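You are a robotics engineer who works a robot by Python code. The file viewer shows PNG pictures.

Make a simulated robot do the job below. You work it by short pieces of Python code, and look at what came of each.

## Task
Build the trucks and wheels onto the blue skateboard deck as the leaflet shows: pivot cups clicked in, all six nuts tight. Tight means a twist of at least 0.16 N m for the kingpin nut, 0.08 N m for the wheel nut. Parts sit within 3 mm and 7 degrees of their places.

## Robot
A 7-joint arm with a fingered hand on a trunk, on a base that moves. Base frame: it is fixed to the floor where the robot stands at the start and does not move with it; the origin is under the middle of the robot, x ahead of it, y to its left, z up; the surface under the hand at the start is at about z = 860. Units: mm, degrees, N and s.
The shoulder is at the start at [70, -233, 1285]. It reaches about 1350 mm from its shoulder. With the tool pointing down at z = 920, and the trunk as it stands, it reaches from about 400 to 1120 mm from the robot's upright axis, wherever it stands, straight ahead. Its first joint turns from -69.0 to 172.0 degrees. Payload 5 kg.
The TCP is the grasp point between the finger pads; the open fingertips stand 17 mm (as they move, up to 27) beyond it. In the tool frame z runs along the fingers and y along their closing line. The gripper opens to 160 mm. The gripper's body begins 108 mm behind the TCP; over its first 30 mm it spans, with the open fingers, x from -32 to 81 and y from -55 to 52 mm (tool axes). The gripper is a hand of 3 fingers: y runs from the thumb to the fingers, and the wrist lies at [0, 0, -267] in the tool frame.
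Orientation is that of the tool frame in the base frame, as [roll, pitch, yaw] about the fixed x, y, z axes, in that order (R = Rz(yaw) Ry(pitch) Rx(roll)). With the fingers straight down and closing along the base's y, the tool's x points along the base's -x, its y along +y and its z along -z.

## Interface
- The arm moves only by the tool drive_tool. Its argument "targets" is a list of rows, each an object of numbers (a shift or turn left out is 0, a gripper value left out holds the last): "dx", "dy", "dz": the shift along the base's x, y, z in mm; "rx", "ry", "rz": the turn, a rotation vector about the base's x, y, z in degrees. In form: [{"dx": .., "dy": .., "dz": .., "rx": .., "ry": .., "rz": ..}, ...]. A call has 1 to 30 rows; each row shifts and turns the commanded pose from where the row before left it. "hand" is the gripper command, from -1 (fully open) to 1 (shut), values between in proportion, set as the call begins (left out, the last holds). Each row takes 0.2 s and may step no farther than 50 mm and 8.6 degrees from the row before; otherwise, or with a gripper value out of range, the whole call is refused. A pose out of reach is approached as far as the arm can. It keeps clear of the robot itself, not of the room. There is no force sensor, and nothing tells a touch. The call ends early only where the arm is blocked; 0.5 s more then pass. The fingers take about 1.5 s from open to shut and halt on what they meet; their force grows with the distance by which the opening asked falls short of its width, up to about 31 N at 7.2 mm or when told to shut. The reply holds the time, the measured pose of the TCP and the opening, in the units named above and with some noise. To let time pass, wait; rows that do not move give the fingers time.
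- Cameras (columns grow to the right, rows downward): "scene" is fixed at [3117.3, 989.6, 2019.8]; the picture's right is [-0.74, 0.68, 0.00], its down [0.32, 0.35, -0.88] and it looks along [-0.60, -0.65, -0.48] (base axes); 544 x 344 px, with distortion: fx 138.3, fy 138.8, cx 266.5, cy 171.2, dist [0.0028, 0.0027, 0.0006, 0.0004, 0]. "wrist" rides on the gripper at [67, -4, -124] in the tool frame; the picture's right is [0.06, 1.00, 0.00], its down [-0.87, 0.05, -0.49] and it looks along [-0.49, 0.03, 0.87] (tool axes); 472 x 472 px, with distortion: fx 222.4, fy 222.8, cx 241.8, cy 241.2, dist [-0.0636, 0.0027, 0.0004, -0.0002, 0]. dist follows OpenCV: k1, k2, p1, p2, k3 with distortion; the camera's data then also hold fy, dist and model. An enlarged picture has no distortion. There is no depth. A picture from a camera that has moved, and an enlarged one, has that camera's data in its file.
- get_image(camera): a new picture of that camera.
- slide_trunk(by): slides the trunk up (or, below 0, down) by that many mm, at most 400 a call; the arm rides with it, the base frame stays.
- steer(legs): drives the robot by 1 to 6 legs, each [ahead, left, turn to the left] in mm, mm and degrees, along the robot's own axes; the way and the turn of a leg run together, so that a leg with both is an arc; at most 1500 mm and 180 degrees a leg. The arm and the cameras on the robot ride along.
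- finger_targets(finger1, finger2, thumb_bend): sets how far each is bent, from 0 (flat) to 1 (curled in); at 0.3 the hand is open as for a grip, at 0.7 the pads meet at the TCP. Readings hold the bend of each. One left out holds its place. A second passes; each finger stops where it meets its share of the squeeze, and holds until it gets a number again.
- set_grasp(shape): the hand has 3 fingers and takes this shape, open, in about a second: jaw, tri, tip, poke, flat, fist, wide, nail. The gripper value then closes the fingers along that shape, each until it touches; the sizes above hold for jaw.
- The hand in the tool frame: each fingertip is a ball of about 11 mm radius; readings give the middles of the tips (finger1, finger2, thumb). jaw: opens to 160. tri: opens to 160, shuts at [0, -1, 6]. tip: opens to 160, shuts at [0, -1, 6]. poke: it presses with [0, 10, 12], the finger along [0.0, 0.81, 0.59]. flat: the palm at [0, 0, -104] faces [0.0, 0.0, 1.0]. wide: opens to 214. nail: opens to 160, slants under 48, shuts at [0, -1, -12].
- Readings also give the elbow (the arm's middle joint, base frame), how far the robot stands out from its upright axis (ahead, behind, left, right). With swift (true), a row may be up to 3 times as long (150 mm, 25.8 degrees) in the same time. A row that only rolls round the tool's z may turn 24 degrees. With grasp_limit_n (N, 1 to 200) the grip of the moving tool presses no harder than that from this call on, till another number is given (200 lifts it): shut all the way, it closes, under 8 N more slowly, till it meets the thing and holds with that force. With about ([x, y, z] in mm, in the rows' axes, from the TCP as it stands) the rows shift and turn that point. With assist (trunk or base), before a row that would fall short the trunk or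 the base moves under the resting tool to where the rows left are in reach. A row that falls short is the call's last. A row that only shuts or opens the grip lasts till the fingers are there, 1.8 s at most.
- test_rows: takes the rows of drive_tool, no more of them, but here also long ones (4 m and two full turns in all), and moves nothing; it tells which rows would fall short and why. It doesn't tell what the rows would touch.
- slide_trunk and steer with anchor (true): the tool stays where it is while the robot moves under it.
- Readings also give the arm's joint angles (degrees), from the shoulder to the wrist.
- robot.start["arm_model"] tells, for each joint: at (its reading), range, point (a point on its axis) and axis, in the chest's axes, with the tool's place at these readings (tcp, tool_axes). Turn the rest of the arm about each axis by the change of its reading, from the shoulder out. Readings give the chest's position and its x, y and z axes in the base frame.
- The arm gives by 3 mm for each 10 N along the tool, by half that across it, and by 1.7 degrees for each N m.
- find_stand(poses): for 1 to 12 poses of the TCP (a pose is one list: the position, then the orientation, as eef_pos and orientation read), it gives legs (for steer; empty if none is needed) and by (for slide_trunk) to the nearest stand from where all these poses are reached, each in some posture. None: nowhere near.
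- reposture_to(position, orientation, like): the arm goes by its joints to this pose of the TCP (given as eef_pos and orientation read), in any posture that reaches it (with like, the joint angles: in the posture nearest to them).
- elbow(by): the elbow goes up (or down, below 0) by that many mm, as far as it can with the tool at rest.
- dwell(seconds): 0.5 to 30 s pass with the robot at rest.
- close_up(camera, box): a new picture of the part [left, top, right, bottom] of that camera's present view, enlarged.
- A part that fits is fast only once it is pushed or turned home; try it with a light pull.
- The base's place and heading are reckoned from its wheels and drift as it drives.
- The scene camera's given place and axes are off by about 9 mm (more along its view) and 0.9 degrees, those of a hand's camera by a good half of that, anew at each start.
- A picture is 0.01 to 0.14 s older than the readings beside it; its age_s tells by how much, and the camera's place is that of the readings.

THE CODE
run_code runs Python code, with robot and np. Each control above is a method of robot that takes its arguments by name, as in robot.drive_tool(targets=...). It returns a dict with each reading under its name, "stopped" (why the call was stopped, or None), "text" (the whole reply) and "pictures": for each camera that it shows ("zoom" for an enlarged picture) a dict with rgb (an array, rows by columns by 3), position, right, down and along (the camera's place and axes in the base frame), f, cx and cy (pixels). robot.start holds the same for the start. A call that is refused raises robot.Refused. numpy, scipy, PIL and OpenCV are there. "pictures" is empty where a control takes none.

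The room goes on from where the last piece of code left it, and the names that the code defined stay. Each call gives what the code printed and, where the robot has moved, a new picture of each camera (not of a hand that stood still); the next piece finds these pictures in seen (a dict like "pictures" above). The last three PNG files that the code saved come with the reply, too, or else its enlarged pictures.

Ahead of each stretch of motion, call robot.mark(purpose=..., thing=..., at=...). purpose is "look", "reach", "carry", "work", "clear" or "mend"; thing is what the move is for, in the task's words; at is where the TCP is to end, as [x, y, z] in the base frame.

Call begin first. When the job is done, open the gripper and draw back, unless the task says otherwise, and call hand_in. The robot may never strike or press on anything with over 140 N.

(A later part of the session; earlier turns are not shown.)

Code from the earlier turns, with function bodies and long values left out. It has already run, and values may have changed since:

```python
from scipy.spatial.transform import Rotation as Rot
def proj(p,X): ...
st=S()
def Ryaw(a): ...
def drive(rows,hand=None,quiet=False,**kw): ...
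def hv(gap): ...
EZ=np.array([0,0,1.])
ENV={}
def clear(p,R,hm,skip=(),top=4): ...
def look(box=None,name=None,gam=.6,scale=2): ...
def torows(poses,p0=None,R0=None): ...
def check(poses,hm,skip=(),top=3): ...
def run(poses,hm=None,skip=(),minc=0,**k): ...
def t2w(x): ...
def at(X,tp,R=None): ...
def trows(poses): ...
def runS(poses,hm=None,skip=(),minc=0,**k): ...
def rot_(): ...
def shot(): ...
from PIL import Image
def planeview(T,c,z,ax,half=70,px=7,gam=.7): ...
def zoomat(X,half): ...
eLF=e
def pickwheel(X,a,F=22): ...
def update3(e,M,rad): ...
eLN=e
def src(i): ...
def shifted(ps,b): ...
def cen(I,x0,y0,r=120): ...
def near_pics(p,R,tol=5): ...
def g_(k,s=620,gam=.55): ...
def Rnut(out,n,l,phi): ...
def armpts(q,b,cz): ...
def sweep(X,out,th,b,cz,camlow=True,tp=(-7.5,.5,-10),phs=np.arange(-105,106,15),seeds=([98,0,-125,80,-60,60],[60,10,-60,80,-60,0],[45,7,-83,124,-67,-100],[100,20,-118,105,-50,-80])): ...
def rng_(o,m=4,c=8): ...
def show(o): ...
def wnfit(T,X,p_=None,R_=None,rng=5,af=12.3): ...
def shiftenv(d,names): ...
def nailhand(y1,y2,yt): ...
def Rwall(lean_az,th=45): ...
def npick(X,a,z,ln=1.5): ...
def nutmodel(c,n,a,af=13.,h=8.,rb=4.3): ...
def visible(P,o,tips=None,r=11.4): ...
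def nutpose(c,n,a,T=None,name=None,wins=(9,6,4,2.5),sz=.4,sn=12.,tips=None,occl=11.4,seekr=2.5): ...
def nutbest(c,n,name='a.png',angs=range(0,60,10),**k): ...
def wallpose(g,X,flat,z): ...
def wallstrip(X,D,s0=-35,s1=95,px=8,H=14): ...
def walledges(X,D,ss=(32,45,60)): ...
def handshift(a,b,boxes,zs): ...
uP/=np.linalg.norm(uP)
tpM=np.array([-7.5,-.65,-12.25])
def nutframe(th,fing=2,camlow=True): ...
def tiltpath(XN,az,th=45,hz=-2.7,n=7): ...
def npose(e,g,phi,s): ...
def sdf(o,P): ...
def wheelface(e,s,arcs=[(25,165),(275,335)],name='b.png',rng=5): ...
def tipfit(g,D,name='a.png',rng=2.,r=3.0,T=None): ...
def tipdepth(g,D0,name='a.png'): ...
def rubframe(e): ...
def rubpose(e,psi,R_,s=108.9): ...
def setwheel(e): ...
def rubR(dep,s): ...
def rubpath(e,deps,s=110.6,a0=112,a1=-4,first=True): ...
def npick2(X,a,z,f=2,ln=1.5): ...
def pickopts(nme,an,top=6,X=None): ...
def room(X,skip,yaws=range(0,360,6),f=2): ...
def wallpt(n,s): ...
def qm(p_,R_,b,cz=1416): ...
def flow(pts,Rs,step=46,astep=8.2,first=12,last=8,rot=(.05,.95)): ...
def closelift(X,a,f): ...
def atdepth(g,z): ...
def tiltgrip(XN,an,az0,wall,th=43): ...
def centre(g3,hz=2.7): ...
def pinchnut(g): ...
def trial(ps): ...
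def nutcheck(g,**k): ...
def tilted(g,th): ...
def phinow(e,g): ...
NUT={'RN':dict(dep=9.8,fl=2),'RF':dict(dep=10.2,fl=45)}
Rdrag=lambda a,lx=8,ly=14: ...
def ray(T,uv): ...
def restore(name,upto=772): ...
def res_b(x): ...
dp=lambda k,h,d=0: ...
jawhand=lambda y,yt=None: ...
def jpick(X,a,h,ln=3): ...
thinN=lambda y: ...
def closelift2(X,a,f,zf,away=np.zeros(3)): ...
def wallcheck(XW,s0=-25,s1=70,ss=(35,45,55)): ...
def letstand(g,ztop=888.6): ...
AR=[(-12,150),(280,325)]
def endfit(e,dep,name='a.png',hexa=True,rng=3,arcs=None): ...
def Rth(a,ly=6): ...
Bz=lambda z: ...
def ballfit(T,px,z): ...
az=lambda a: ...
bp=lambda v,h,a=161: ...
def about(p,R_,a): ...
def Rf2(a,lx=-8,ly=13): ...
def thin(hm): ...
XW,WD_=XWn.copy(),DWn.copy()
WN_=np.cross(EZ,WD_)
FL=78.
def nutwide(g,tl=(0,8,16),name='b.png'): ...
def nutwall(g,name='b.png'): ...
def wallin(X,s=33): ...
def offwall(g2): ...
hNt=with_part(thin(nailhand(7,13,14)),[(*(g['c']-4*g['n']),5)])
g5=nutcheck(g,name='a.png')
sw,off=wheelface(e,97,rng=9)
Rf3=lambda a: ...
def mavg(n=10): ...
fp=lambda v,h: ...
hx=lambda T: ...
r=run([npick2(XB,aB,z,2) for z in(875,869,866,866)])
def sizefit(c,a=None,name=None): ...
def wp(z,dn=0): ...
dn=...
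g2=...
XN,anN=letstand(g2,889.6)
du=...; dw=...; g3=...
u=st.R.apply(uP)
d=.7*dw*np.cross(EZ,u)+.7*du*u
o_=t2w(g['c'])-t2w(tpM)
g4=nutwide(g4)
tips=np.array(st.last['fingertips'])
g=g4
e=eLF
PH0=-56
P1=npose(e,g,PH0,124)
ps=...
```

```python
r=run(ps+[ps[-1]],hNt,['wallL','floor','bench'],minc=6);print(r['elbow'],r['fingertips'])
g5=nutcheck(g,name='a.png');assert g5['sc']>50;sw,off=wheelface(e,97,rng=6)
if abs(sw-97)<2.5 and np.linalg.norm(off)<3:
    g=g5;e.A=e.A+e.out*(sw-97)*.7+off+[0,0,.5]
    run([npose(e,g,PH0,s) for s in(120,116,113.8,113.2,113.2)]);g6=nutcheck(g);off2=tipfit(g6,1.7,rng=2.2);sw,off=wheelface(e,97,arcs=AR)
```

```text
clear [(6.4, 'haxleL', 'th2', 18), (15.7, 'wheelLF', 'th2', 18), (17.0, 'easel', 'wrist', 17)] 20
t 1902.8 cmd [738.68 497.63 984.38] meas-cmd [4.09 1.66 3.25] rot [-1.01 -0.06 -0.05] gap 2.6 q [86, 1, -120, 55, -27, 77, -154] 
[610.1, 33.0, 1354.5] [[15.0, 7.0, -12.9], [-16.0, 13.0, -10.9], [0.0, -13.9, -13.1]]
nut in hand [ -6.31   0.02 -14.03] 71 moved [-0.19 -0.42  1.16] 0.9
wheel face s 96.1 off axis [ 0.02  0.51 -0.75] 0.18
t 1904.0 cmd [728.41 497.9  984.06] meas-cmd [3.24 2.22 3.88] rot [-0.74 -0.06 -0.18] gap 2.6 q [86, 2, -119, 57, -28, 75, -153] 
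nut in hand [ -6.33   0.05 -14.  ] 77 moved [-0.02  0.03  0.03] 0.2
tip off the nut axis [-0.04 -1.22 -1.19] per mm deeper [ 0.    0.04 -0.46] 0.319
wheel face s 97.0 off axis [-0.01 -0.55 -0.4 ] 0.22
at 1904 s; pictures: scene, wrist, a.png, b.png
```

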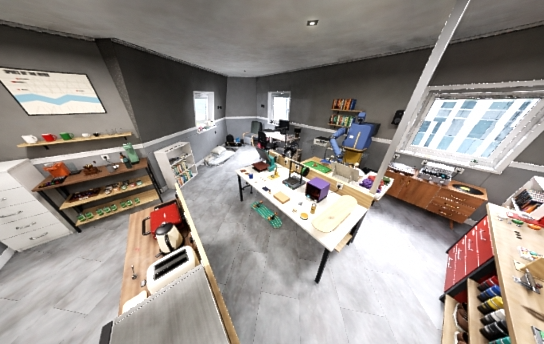

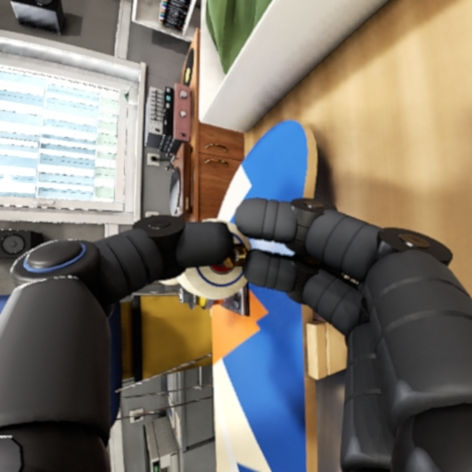

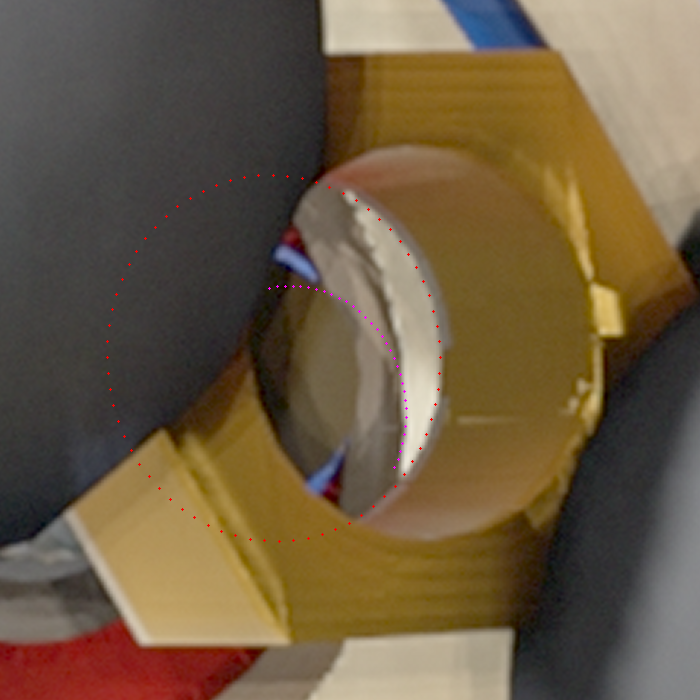

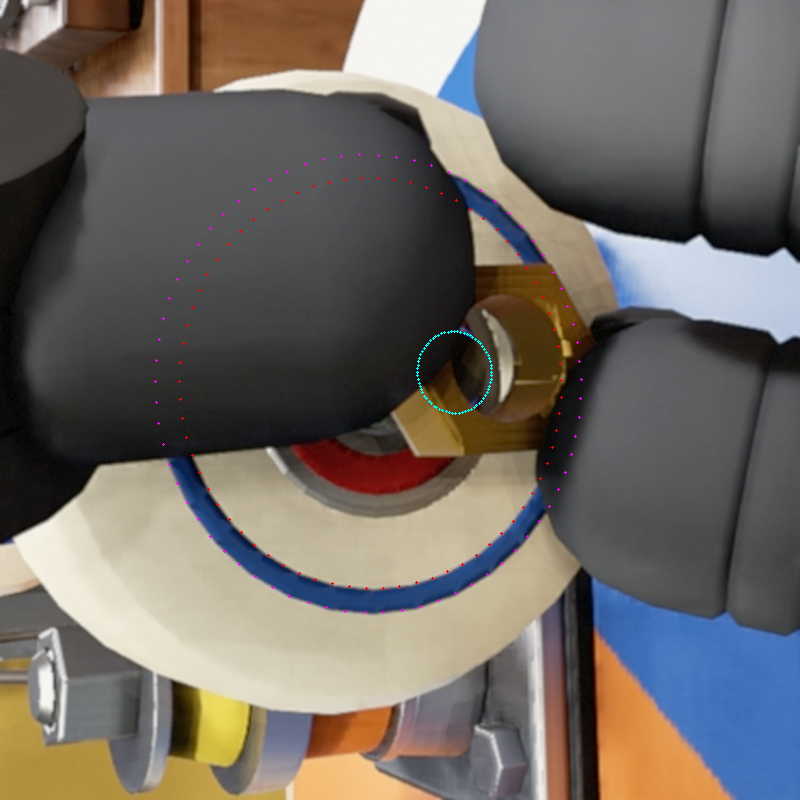

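```python
e.A=e.A+[0,-.55,.1]
run([npose(e,g,PH0,s) for s in(112.6,111.5,110,108.5,107,105.5,104.3,104.3)])
g7=nutcheck(g6,sn=3);dep,off=tipdepth(g7,7.);sw,_=wheelface(e,97,arcs=AR,name='b.png')
if 6.2<dep<8.6 and np.linalg.norm(off)<.6:
    gt=[tilted(g,th) for th in(2,4.5)];sE=104.3-(9.8-dep);e.A=e.A+.6*off
    run([npose(e,g_t,PH0,s) for g_t,s in zip(gt+[gt[-1]]*2,(103.8,102.8,sE,sE))])
    g9=nutpose(g7['c'],g7['n'],g7['a'],seekr=1.5,sn=5,sz=.1);print(g9['c'],g9['n'],g9['sc'],'axis off',round(np.degrees(np.arccos(st.R.apply(g9['n'])@e.out)),1));dep,off=tipdepth(g9,9.3,name='b.png');print(st.last['fingertips'])
```

```text
t 1905.7 cmd [719.51 497.62 984.11] meas-cmd [3.82 1.37 4.25] rot [-0.83 -0.13 -0.17] gap 2.3 q [86, 3, -118, 59, -28, 74, -153] 
nut in hand [ -6.27  -0.38 -13.88] 68 moved [ 0.06 -0.44  0.12] 1.4
tip off the nut axis [-0.02  0.16 -1.42] per mm deeper [-0.01  0.06 -0.48] 0.361
tip in the nut 9.97 sideways [-0.   -0.02 -0.  ]
wheel face s 97.6 off axis [ 0.01  0.25 -0.65] 0.22
at 1906 s; pictures: scene, wrist, a.png, b.png
```

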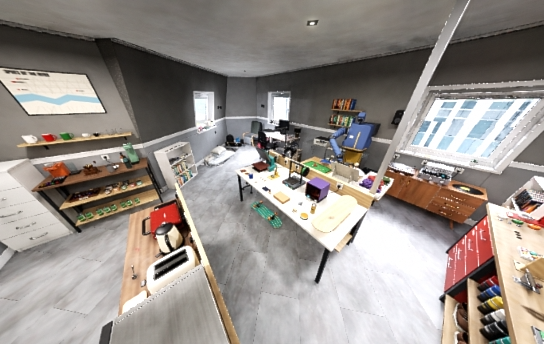

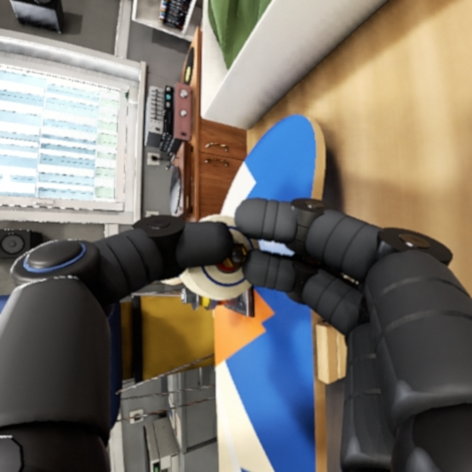

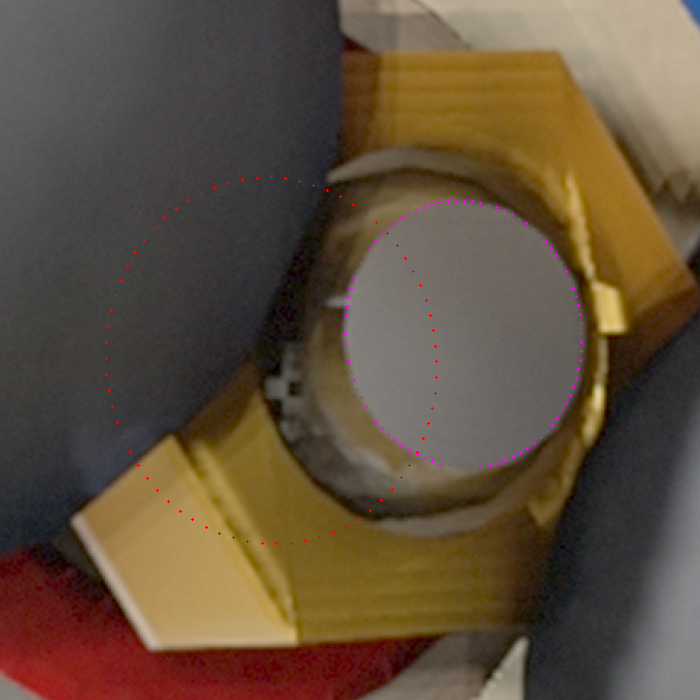

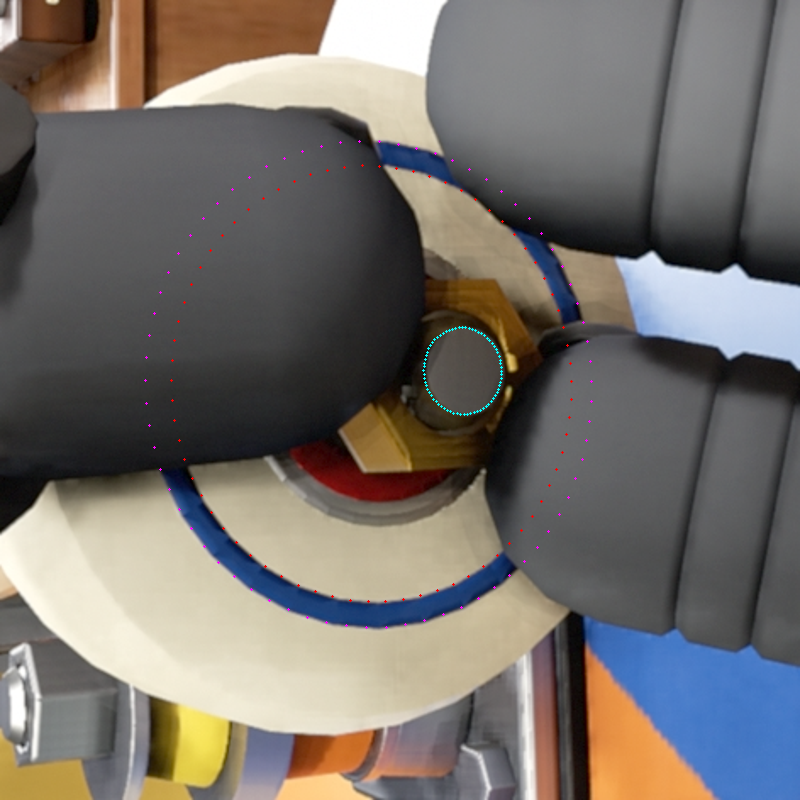

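```python
g9=g7;g=dict(g9);g['n']=st.R.inv().apply(e.out);s_=111.5-9.9;e.A=t2w(g['c']-8*g['n'])-e.out*s_
p0=phinow(e,g);phs=[p0+k for k in(3,9,17,25,30,32)]
ps=[npose(e,g,ph,s_-.2*(ph-p0)/32) for ph in phs];c=check(ps,hNt,['wheelLF','haxleL'],2);print(p0,c);assert c[0][0]>5
robot.mark(purpose='work',thing='wheel nut',at=list(map(float,ps[-1][0])))
r=run(ps+[ps[-1]]);print(r['fingertips'],r['elbow']);PH1=phs[-1]
g10=nutpose(g9['c'],g9['n'],g9['a'],seekr=2.,sn=2,sz=.1);print(g10['c'],g10['sc'],'moved in grip',((g10['c']-g['c'])).round(2),'turned in grip',round(np.degrees(np.arcsin(np.cross(g9['a'],g10['a'])@g['n'])),1));dep,off=tipdepth(g10,9.9,name='b.png')
run([npose(e,g,PH1,s_+k) for k in(.7,1.8,1.8)])
g11=nutpose(g10['c'],g10['n'],g10['a'],seekr=2.,sn=2,sz=.1);print(g11['sc'],'along the axis',round((g11['c']-g10['c'])@g10['n'],2));dep,off=tipdepth(g11,9.9)
```

```text
-56.00000000000705 [(16.9, 'deck', 'f21', 0), (24.3, 'brackL', 'f21', 3)]
t 1908.3 cmd [719.21 493.2  977.89] meas-cmd [4.05 2.06 3.68] rot [-0.76 -0.19 -0.15] gap 3.0 q [95, -10, -134, 54, -38, 78, -140] 
[[15.5, 8.0, -13.7], [-16.0, 13.0, -10.9], [0.0, -14.9, -13.4]] [596.9, 131.1, 1437.1]
[ -6.36  -0.56 -13.42] 68 moved in grip [-0.09 -0.18  0.46] turned in grip 5.0
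tip off the nut axis [0.   0.06 0.08] per mm deeper [-0.01 -0.2  -0.43] 0.428
tip in the nut 9.69 sideways [ 0.    0.02 -0.01]
t 1908.9 cmd [721.21 493.14 977.91] meas-cmd [2.65 1.33 3.14] rot [-0.82 -0.07 -0.04] gap 2.1 q [95, -10, -134, 53, -38, 78, -140] 
63 along the axis -0.9
tip off the nut axis [0. 0. 0.] per mm deeper [-0.   -0.18 -0.41] 0.401
tip in the nut 9.90 sideways [ 0.  0. -0.]
at 1909 s; pictures: scene, wrist, b.png, a.png
```

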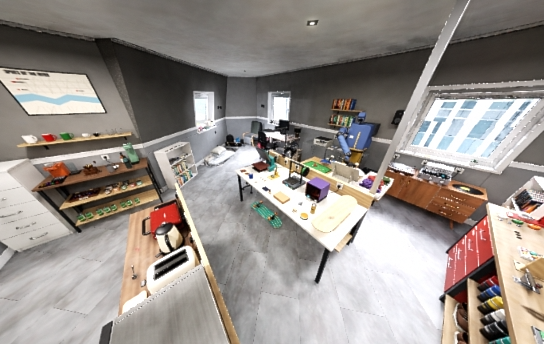

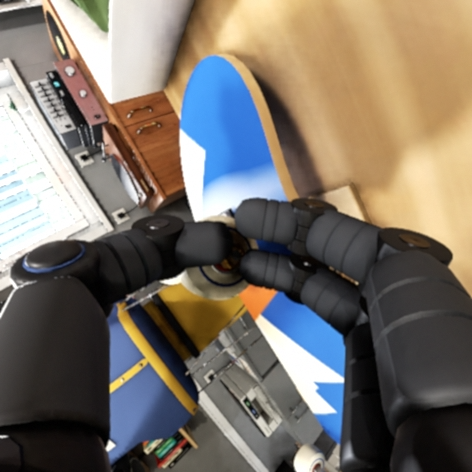

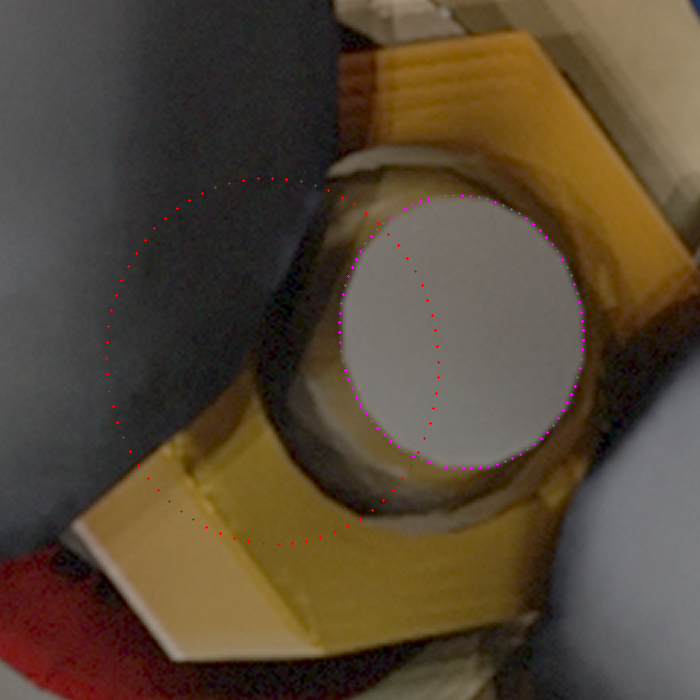

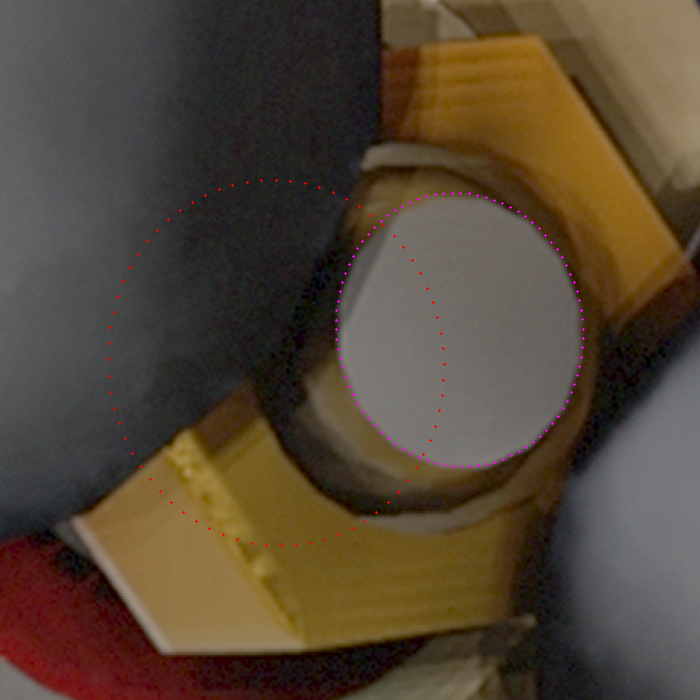

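```python
robot.mark(purpose='clear',thing='wheel nut',at=list(map(float,npose(e,g,PH1,s_+20)[0])))
ps=[npose(e,g,PH1,s_+k) for k in(2,3.5,6,10,15,19,20,20)];print(check(ps,thinN(27),['wheelLF','haxleL'],2))
drive(torows(ps),hand=hv(34),quiet=True);look();print(st.last['fingertips'],st.last['clock'])
X_,nd=endfit(e,10);eLF.A=X_-eLF.out*111.5;NUT['LF']=dict(dep=nd[0],fl=nd[1])
```

```text
[(23.9, 'brackL', 'f21', 0), (25.7, 'deck', 'f22', 0)]
[[15.6, 26.8, -12.7], [-14.7, 26.9, -12.3], [-0.1, -28.7, -13.3]] 1913.1
tip off model: along -1.91 across [0.01 0.37 0.17] wheel off tip [ 0.   -0.03 -0.34] res 0.21 0.3 | nut depth, flats (np.float64(9.9), 34)
at 1913 s; pictures: scene, wrist, a.png
```

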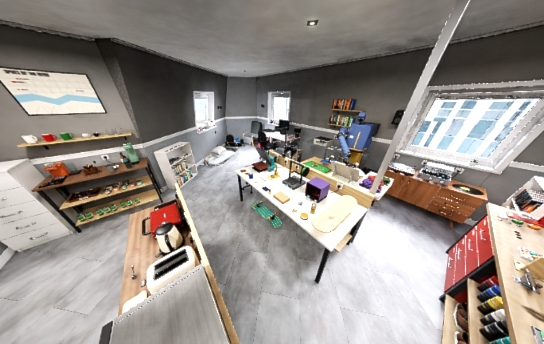

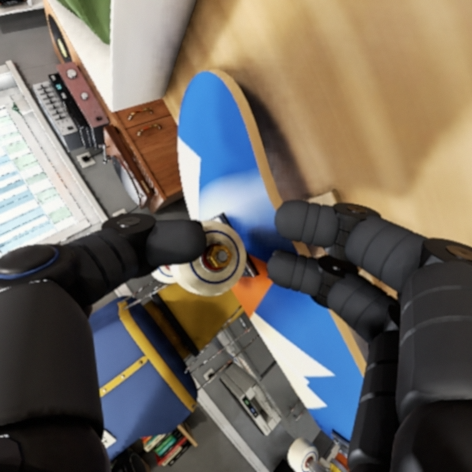

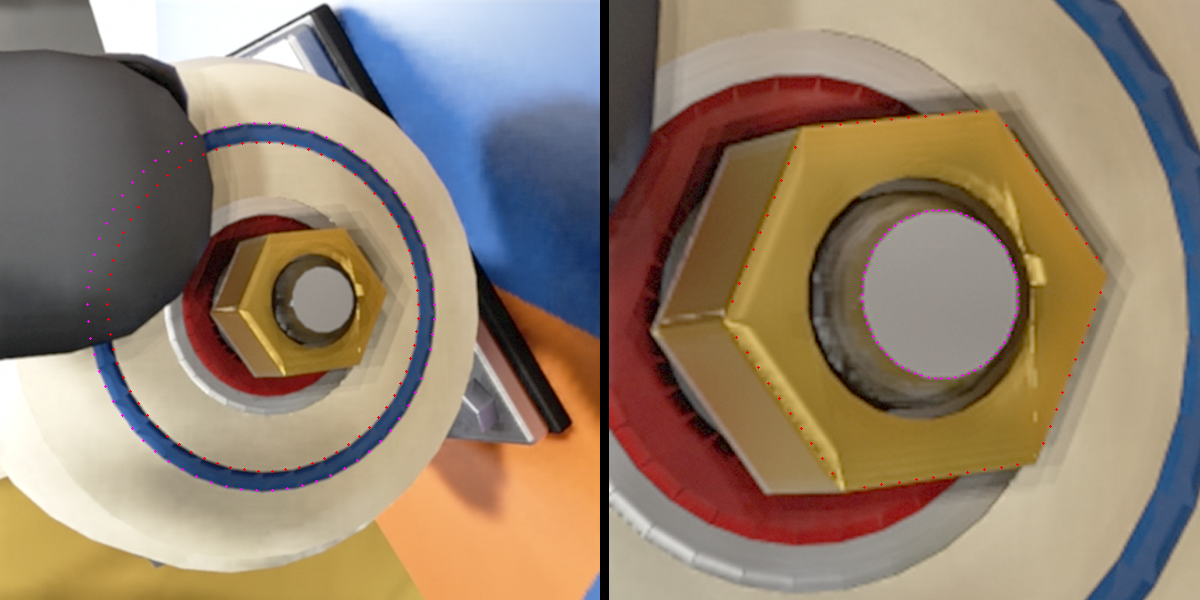

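```python
tM=np.array([-46.,0,7]);nM=np.array([1.,0,0])
def spose(e,phi,s):
    R_=Rnut(e.out,nM,np.array([0,0,-1.]),phi);return (at(e.A+e.out*s,tM,R_),R_)
b0=[-23,241,0]
for nm,e_,phs in(('LN',eLN,(-75,-60,-30,0,30,60,90,105)),('LF',eLF,(-105,-90,-60,-30,0,30,60,75))):
    for b in(b0,[30,241,0],[-40,300,0] if nm=='LN' else [90,300,0]): print(nm,b,[(ph,(qm(*spose(e_,ph,104),b) or [None])[0]) for ph in phs])
o_=ENV['toolbar'];bd=(o_[1]-o_[2])/np.linalg.norm(o_[1]-o_[2]);G0=o_[1]-bd*46;G0[2]=883;print(G0,np.degrees(np.arctan2(bd[1],bd[0])))
RG=Ryaw(-61);ps=flow([st.p+[14,-8,20],[770,330,1050],[830,60,1020],G0+[0,0,72]],[Ryaw(130),Ryaw(30),RG],step=60,astep=17,rot=(.06,.95),first=10,last=10)
print(len(ps),check(ps,thinN(28),[],3),trows(ps)[:150])
```

```text
LN [-23, 241, 0] [(-75, None), (-60, None), (-30, None), (0, 14), (30, 20), (60, 18), (90, 27), (105, 34)]
LN [30, 241, 0] [(-75, None), (-60, None), (-30, None), (0, 12), (30, 15), (60, 14), (90, 23), (105, 30)]
LN [-40, 300, 0] [(-75, None), (-60, None), (-30, 0), (0, 20), (30, 17), (60, 17), (90, 26), (105, 33)]
LF [-23, 241, 0] [(-105, 46), (-90, 50), (-60, 49), (-30, 34), (0, 15), (30, None), (60, None), (75, None)]
LF [30, 241, 0] [(-105, 49), (-90, 49), (-60, 45), (-30, 33), (0, 17), (30, None), (60, None), (75, None)]
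LF [90, 300, 0] [(-105, 49), (-90, 43), (-60, 36), (-30, 33), (0, 22), (30, 0), (60, None), (75, None)]
[865.51 -90.56 883.  ] -61.20484646876608
22 [(12.9, 'haxleL', 'nail', 0), (17.0, 'wheelLF', 'th2', 0), (41.3, 'deck', 'f22', 0)] every row is in reach
fingertips at the last pose, as now bent (base frame): [[886.0, -63.0, 969.0], [900.0, -90.0, 969.0], [844.0, -103.0, 969.0]]
at 1913 s; pictures: scene, wrist
```

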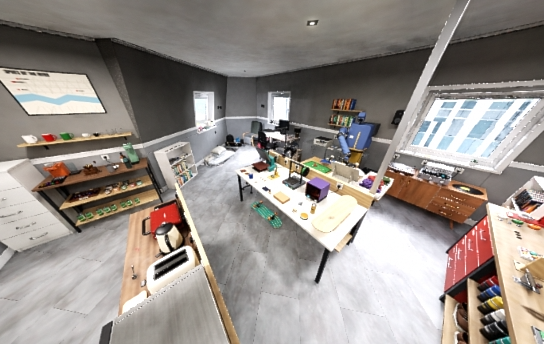

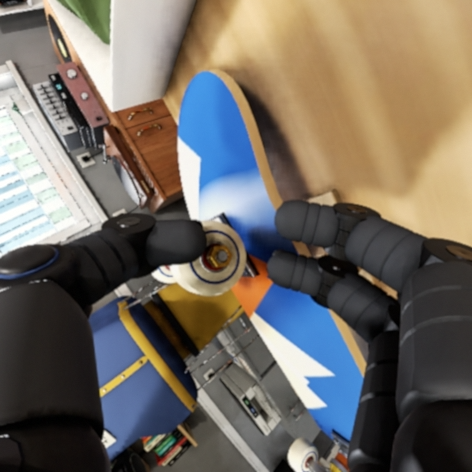

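```python
import inspect
robot.mark(purpose='reach',thing='T-tool',at=[865.5,-90.6,883])
runS(ps)
r=robot.set_grasp(shape='jaw');st.last=r
look();print(st.p,st.m-st.p,rot_())
T=zoomat(np.array([845,-95,885.]),110)
planeview(T,np.array([855,-90,886.]),886,[np.cos(np.radians(-61)),np.sin(np.radians(-61)),0],half=100,px=5).save('a.png')
```

```text
t 1918.6 cmd [865.51 -90.56 955.  ] meas-cmd [3.99 0.5  2.74] rot [ 0.06 -0.63 -0.7 ] gap 33.5 q [96, 37, -114, 80, -71, 8, 104] 
[865.51 -90.56 955.  ] [3.89 0.67 2.65] [ 0.04 -0.63 -0.69]
at 1920 s; pictures: scene, wrist, a.png
```

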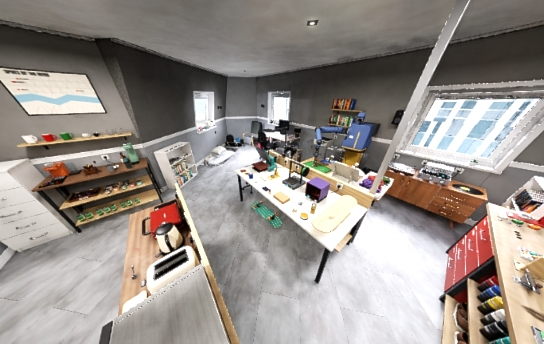

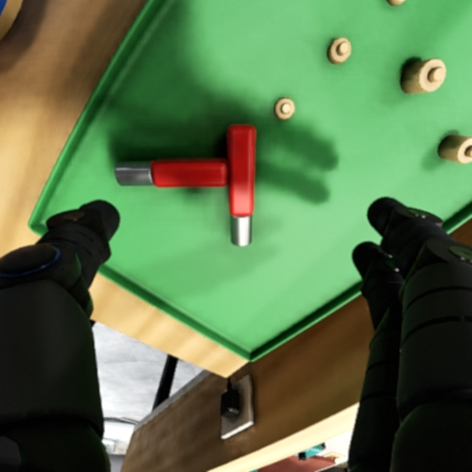

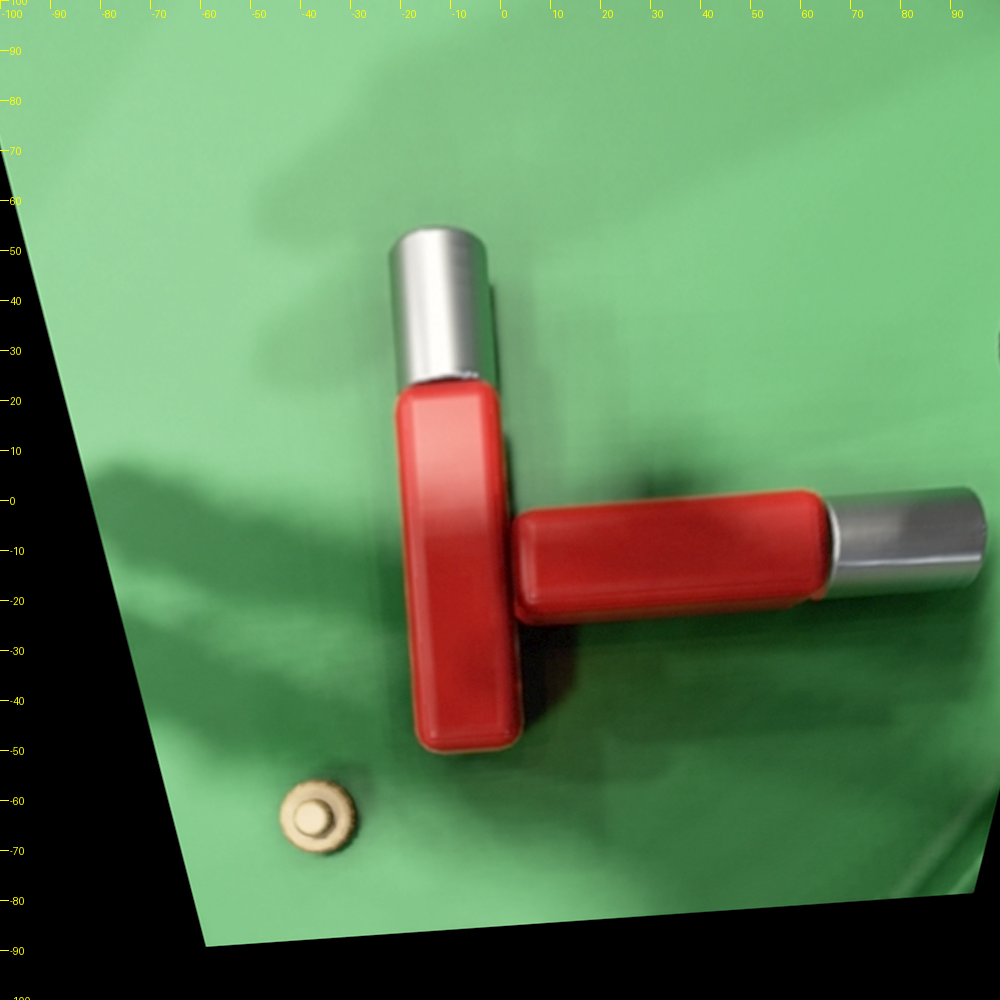

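```python
ax_=np.array([np.cos(np.radians(-61)),np.sin(np.radians(-61)),0]);ay_=np.cross(ax_,[0,0,1.])
JT=np.array([855,-90,886.])+ay_*(-7.6)+ax_*(-12.2)
YT=-57.6;bx_=np.array([np.cos(np.radians(YT)),np.sin(np.radians(YT)),0])
G0=np.r_[(JT+25.5*bx_)[:2],883.];RG=Ryaw(YT);print(JT,G0)
ps=[(st.p+(G0+[0,0,24]-st.p)*k,Rot.from_rotvec((RG*st.R.inv()).as_rotvec()*k)*st.R) for k in(.1,.25,.45,.65,.82,.94,1)]
r=run(ps,hand=hv(44))
r=robot.dwell(seconds=.5);st.last=r;print({k:v for k,v in r.items() if k not in('text','pictures')})
T=zoomat(G0+[0,0,3],75)
planeview(T,G0,886,bx_,half=80,px=6).save('a.png')
```

```text
[855.73 -75.65 886.  ] [869.4  -97.18 883.  ]
t 1921.4 cmd [869.4  -97.18 907.  ] meas-cmd [3.59 1.62 1.85] rot [ 0.19 -0.63 -0.75] gap 57.1 q [93, 37, -115, 77, -67, 7, 100] 
{'stopped': None, 'clock': 1922.1, 'eef_pos': [873.9, -95.4, 908.3], 'orientation': [179.3, 0.1, 121.6], 'finger_gap': 44.0, 'shape': 'jaw', 'bend': [0.59, 0.59, 0.59], 'fingertips': [[15.2, 32.9, 5.8], [-15.7, 32.2, 6.3], [-0.3, -35.2, 5.3]], 'joint angles': [93.4, 36.6, -114.9, 77.1, -67.4, 7.0, 99.8], 'elbow': [522.1, -296.9, 1426.0], 'trunk travel left (down, up)': [-806.0, 134.0], 'robot x, y, heading': [-19.2, 242.8, -0.0], 'stands out': [975.0, 280.0, 280.0, 645.0], 'chest position': [-13.9, 235.3, 1413.3], 'chest axes': [[1.0, -0.0002, -0.0053], [0.0003, 1.0, 0.0042], [0.0053, -0.0042, 1.0]]}
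at 1922 s; pictures: scene, wrist, a.png
```

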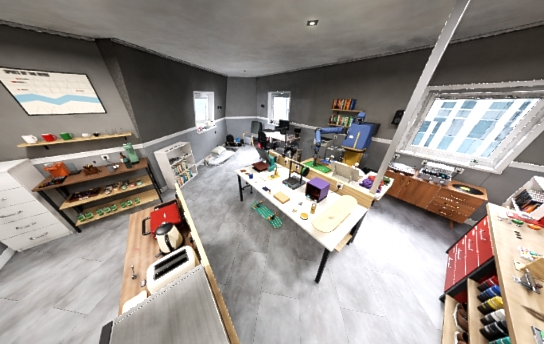

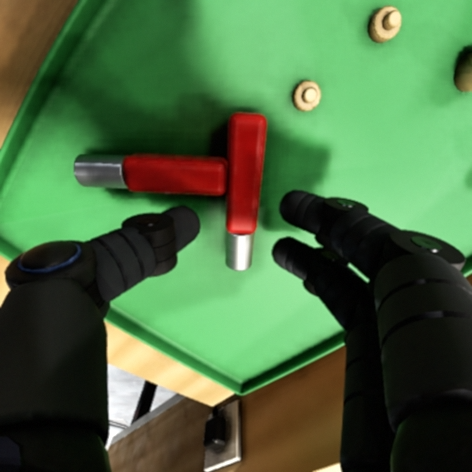

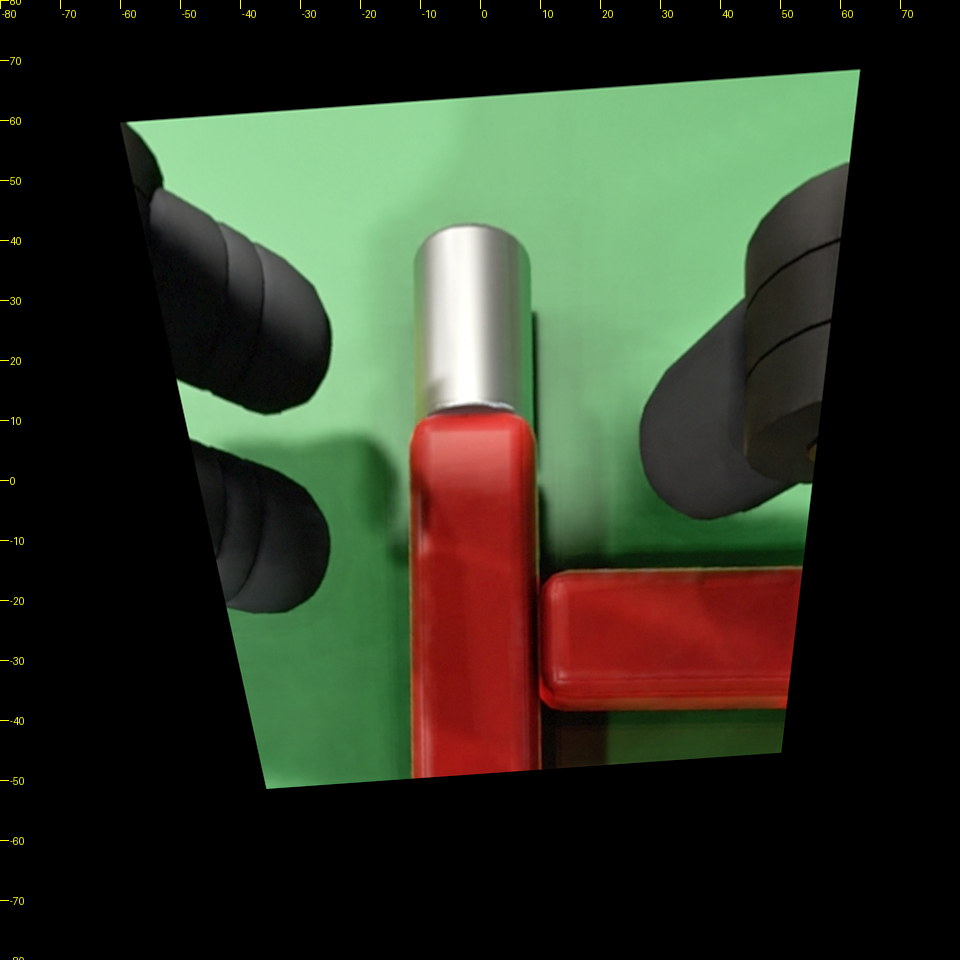

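```python
def bxs(s,X,h):
    u,v=proj(s['T'],s['R'].inv().apply(np.array(X)-s['p']));return [int(max(0,u-h)),int(max(0,v-h)),int(min(472,u+h)),int(min(472,v+h))]
by_=np.cross(bx_,[0,0,1.])
FP=[JT+bx_*64-[0,0,3],JT-bx_*34]
G0=G0+by_*(-.6)
run([(np.r_[G0[:2],z],RG) for z in(899,892,888,886)]);a=shot()
for z in(884,882.5,881,879.5):
    dz=z-st.p[2];run([(np.r_[G0[:2],z],RG)]);b=shot()
    h=handshift(a,b,[bxs(b,X,16) for X in FP],[884,886]);print(z,'asked',dz,'seen',h,st.last['fingertips']);a=b
    if h[2]>.55*dz: break
zT=z
r=drive([{}],hand=1,grasp_limit_n=200,quiet=True);r=robot.dwell(seconds=.5);st.last=r;look();print(r['finger_gap'],r['fingertips'],st.m-st.p,rot_())
TOOLHOME2=(st.p.copy(),st.R)
T=zoomat(G0+[0,0,3],75)
planeview(T,G0,886,bx_,half=80,px=6).save('a.png')
```

```text
t 1923.4 cmd [869.9  -96.85 886.  ] meas-cmd [4.62 1.07 3.74] rot [ 0.23 -0.66 -0.78] gap 44.2 q [92, 36, -115, 76, -66, 6, 99] 
t 1923.9 cmd [869.9  -96.85 884.  ] meas-cmd [3.77 0.94 3.43] rot [ 0.2  -0.63 -0.76] gap 44.2 q [92, 36, -115, 76, -66, 6, 99] 
884 asked -2.0 seen [ 0.02  0.   -1.58] [[15.2, 32.9, 5.8], [-15.0, 32.5, 6.3], [-0.7, -34.5, 4.9]]
t 1924.6 cmd [869.9  -96.85 882.5 ] meas-cmd [4.   0.52 2.73] rot [ 0.29 -0.6  -0.77] gap 44.2 q [92, 36, -115, 76, -66, 6, 99] 
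882.5 asked -1.5 seen [-0.31  0.34 -1.43] [[15.2, 32.9, 5.8], [-15.0, 32.5, 6.3], [-0.7, -34.5, 4.9]]
t 1925.0 cmd [869.9  -96.85 881.  ] meas-cmd [3.72 0.47 4.07] rot [ 0.22 -0.56 -0.76] gap 44.2 q [92, 36, -115, 76, -66, 6, 99] 
881 asked -1.5 seen [ 0.32 -0.11 -0.69] [[15.2, 32.9, 5.8], [-15.0, 32.5, 6.3], [-0.7, -34.5, 4.9]]
18.9 [[15.2, 18.7, 5.0], [-15.7, 17.1, 6.3], [0.2, -20.6, 4.1]] [2.92 1.38 2.91] [ 0.16 -0.53 -0.7 ]
at 1927 s; pictures: scene, wrist, a.png
```

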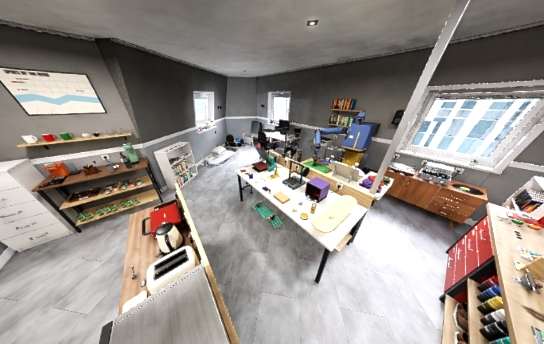

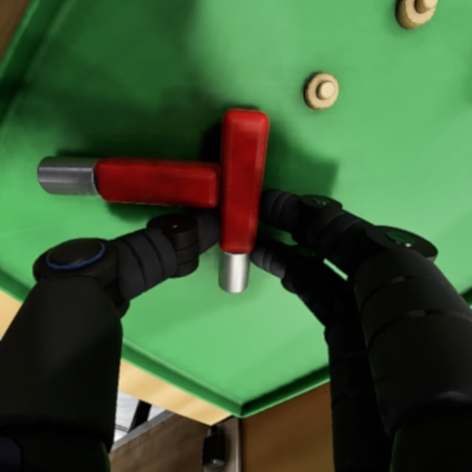

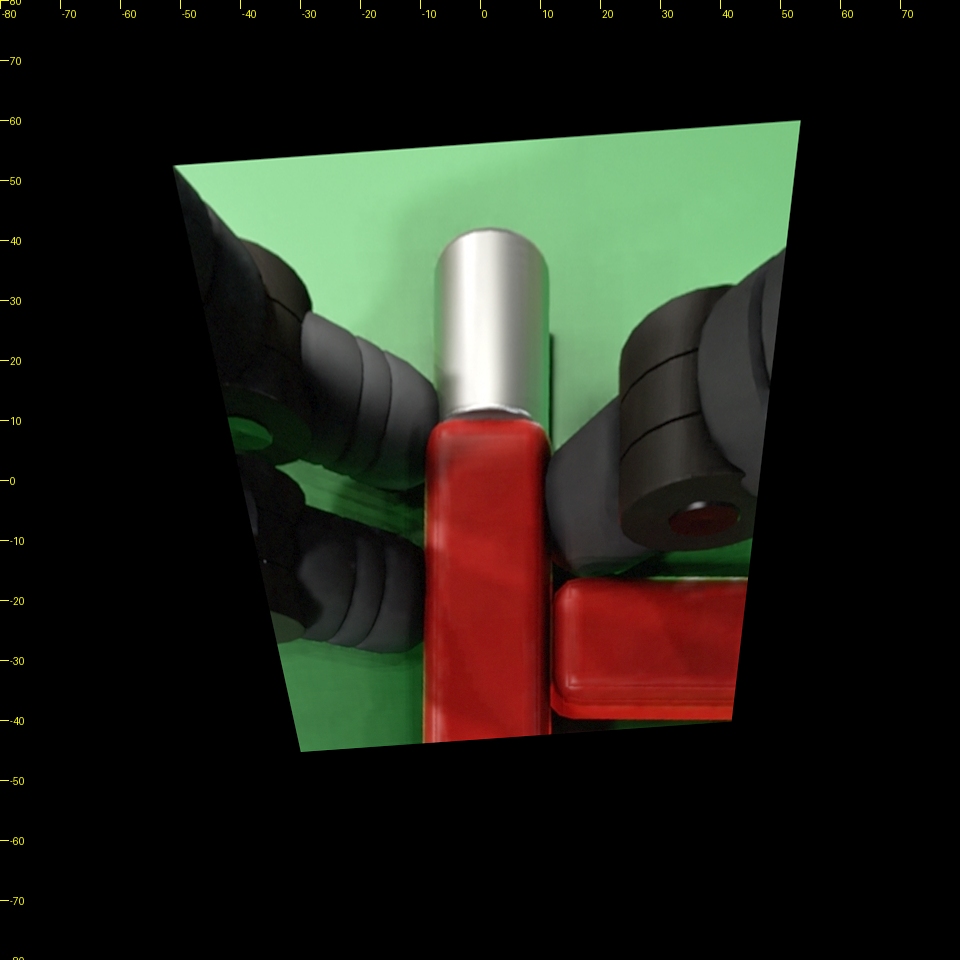

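```python
robot.mark(purpose='carry',thing='T-tool',at=[float(v) for v in spose(eLN,0,130)[0]])
run([(st.p+[0,0,z],st.R) for z in(3,10,22,40,60)]);print(st.last['finger_gap'],st.last['fingertips'])
print([ (n,) for n in ENV])
def hmTool():
    nm,H=jawhand(19.5,21);P=[(x,-1,7,9.6) for x in np.arange(-33,-10,5.)]+[(x,-1,7,12) for x in np.arange(-2,55,6.)]+[(26,y,7,11) for y in np.arange(-14,-100,-6.)]
    return (list(nm)+['tool']*len(P),np.vstack([H,np.array(P)]))
hmS=hmTool();tM=np.array([-42.,-1,7])
b_=(-23,241.5,0)
for e,nm_,ph in((eLN,'LN',(-25,-15,-5,30,60,90,105,115,125)),(eLF,'LF',(-135,-125,-115,-90,-45,0,10,20))):
    print(nm_,e.A,e.out)
    for f in ph:
        p_,R_=spose(e,f,104);print(f,qm(p_,R_,b_),[c for c in clear(p_,R_,hmS,top=3)])
T=zoomat(t2w([-25,-1,3]),32);Image.fromarray(T['rgb']).resize((800,800)).save('a.png');TS=T
```

```text
t 1928.9 cmd [869.9  -96.85 941.  ] meas-cmd [1.97 1.33 1.85] rot [ 0.32 -0.66 -0.83] gap 18.8 q [96, 37, -114, 78, -70, 8, 100] 
18.8 [[15.2, 18.7, 5.0], [-15.7, 17.1, 6.3], [0.2, -20.6, 4.1]]
[('floor',), ('wallL',), ('wallR',), ('wallN',), ('wallF',), ('bench',), ('easel',), ('peg1',), ('peg2',), ('peg3',), ('peg4',), ('toolstem',), ('toolbar',), ('deck',), ('plateL',), ('plateR',), ('kingL',), ('kingR',), ('pivL',), ('pivR',), ('bossL',), ('bossR',), ('stackL',), ('post1',), ('peg4s',), ('tailR0',), ('tailR1',), ('tailR2',), ('tailR3',), ('tailR4',), ('tailR5',), ('tailR6',), ('tailL0',), ('tailL1',), ('tailL2',), ('tailL3',), ('tailL4',), ('tailL5',), ('tailL6',), ('stackR',), ('post2',), ('hbodyR',), ('hmidR',), ('haxleR',), ('hringR',), ('brack',), ('cradle',), ('hbodyL',), ('hmidL',), ('haxleL',), ('hringL',), ('web0L',), ('web1L',), ('web2L',), ('wheelRF',), ('wheelLF',), ('wheelLN',), ('wheelRN',), ('peg1s',), ('peg2s',),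 ('peg3s',), ('post1s',), ('post2s',), ('brackL',)]
LN [609.62 489.21 989.1 ] [-1.    0.03 -0.01]
-25 None [(-3.0, 'haxleL', 'tool'), (6.4, 'wheelLN', 'tool'), (42.2, 'hmidL', 'tool')]
-15 (3, [109, -20, -116, 102, -68, 19, 119]) [(-3.0, 'haxleL', 'tool'), (6.4, 'wheelLN', 'tool'), (42.2, 'hmidL', 'tool')]
-5 (11, [107, -12, -113, 108, -65, 10, 120]) [(-3.0, 'haxleL', 'tool'), (6.4, 'wheelLN', 'tool'), (42.2, 'hmidL', 'tool')]
30 (21, [85, 14, -100, 123, -54, -20, 103]) [(-3.0, 'haxleL', 'tool'), (6.4, 'wheelLN', 'tool'), (42.2, 'hmidL', 'tool')]
60 (19, [40, 29, -66, 125, -45, -23, 60]) [(-3.0, 'haxleL', 'tool'), (6.4, 'wheelLN', 'tool'), (42.2, 'hmidL', 'tool')]
90 (27, [18, 29, -55, 117, -29, 5, 33]) [(-3.0, 'haxleL', 'tool'), (6.4, 'wheelLN', 'tool'), (15.8, 'deck', 'palm')]
105 (34, [15, 27, -57, 110, -21, 23, 28]) [(-3.0, 'haxleL', 'tool'), (4.8, 'deck', 'wrist'), (6.4, 'wheelLN', 'tool')]
115 (40, [10, 22, -51, 104, -25, 34, 23]) [(-14.4, 'bench', 'wrist'), (-3.0, 'haxleL', 'tool'), (6.4, 'wheelLN', 'tool')]
125 (45, [14, 22, -61, 99, -11, 46, 27]) [(-16.3, 'bench', 'wrist'), (-3.0, 'haxleL', 'tool'), (6.4, 'wheelLN', 'tool')]
LF [613.99 488.22 988.23] [ 1.   -0.03  0.01]
-135 (29, [36, 6, -70, 54, 38, 73, -103]) [(-66.3, 'bench', 'wrist'), (-7.9, 'haxleL', 'tool'), (2.1, 'cradle', 'wrist')]
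-125 (36, [42, 13, -81, 62, 37, 60, -105]) [(-69.6, 'bench', 'wrist'), (-7.9, 'haxleL', 'tool'), (2.7, 'cradle', 'wrist')]
-115 (42, [48, 19, -89, 70, 30, 51, -110]) [(-28.3, 'bench', 'wrist'), (-7.9, 'haxleL', 'tool'), (-4.8, 'wallL', 'wrist')]
-90 (50, [59, 27, -91, 85, 3, 30, -120]) [(-7.9, 'haxleL', 'tool'), (6.3, 'wheelLF', 'tool'), (8.1, 'brackL', 'f20')]
-45 (42, [77, 22, -91, 92, -42, 4, -112]) [(-7.9, 'haxleL', 'tool'), (6.3, 'wheelLF', 'tool'), (31.2, 'brackL', 'f21')]
0 (16, [102, -7, -118, 75, -64, 18, -94]) [(-7.9, 'haxleL', 'tool'), (6.3, 'wheelLF', 'tool'), (37.2, 'hmidL', 'tool')]
10 (7, [104, -16, -124, 68, -69, 25, -96]) [(-7.9, 'haxleL', 'tool'), (6.3, 'wheelLF', 'tool'), (37.2, 'hmidL', 'tool')]
20 (0, [99, -23, -124, 55, -84, 24, -105]) [(-7.9, 'haxleL', 'tool'), (6.3, 'wheelLF', 'tool'), (37.2, 'hmidL', 'tool')]
at 1929 s; pictures: scene, wrist, a.png
```

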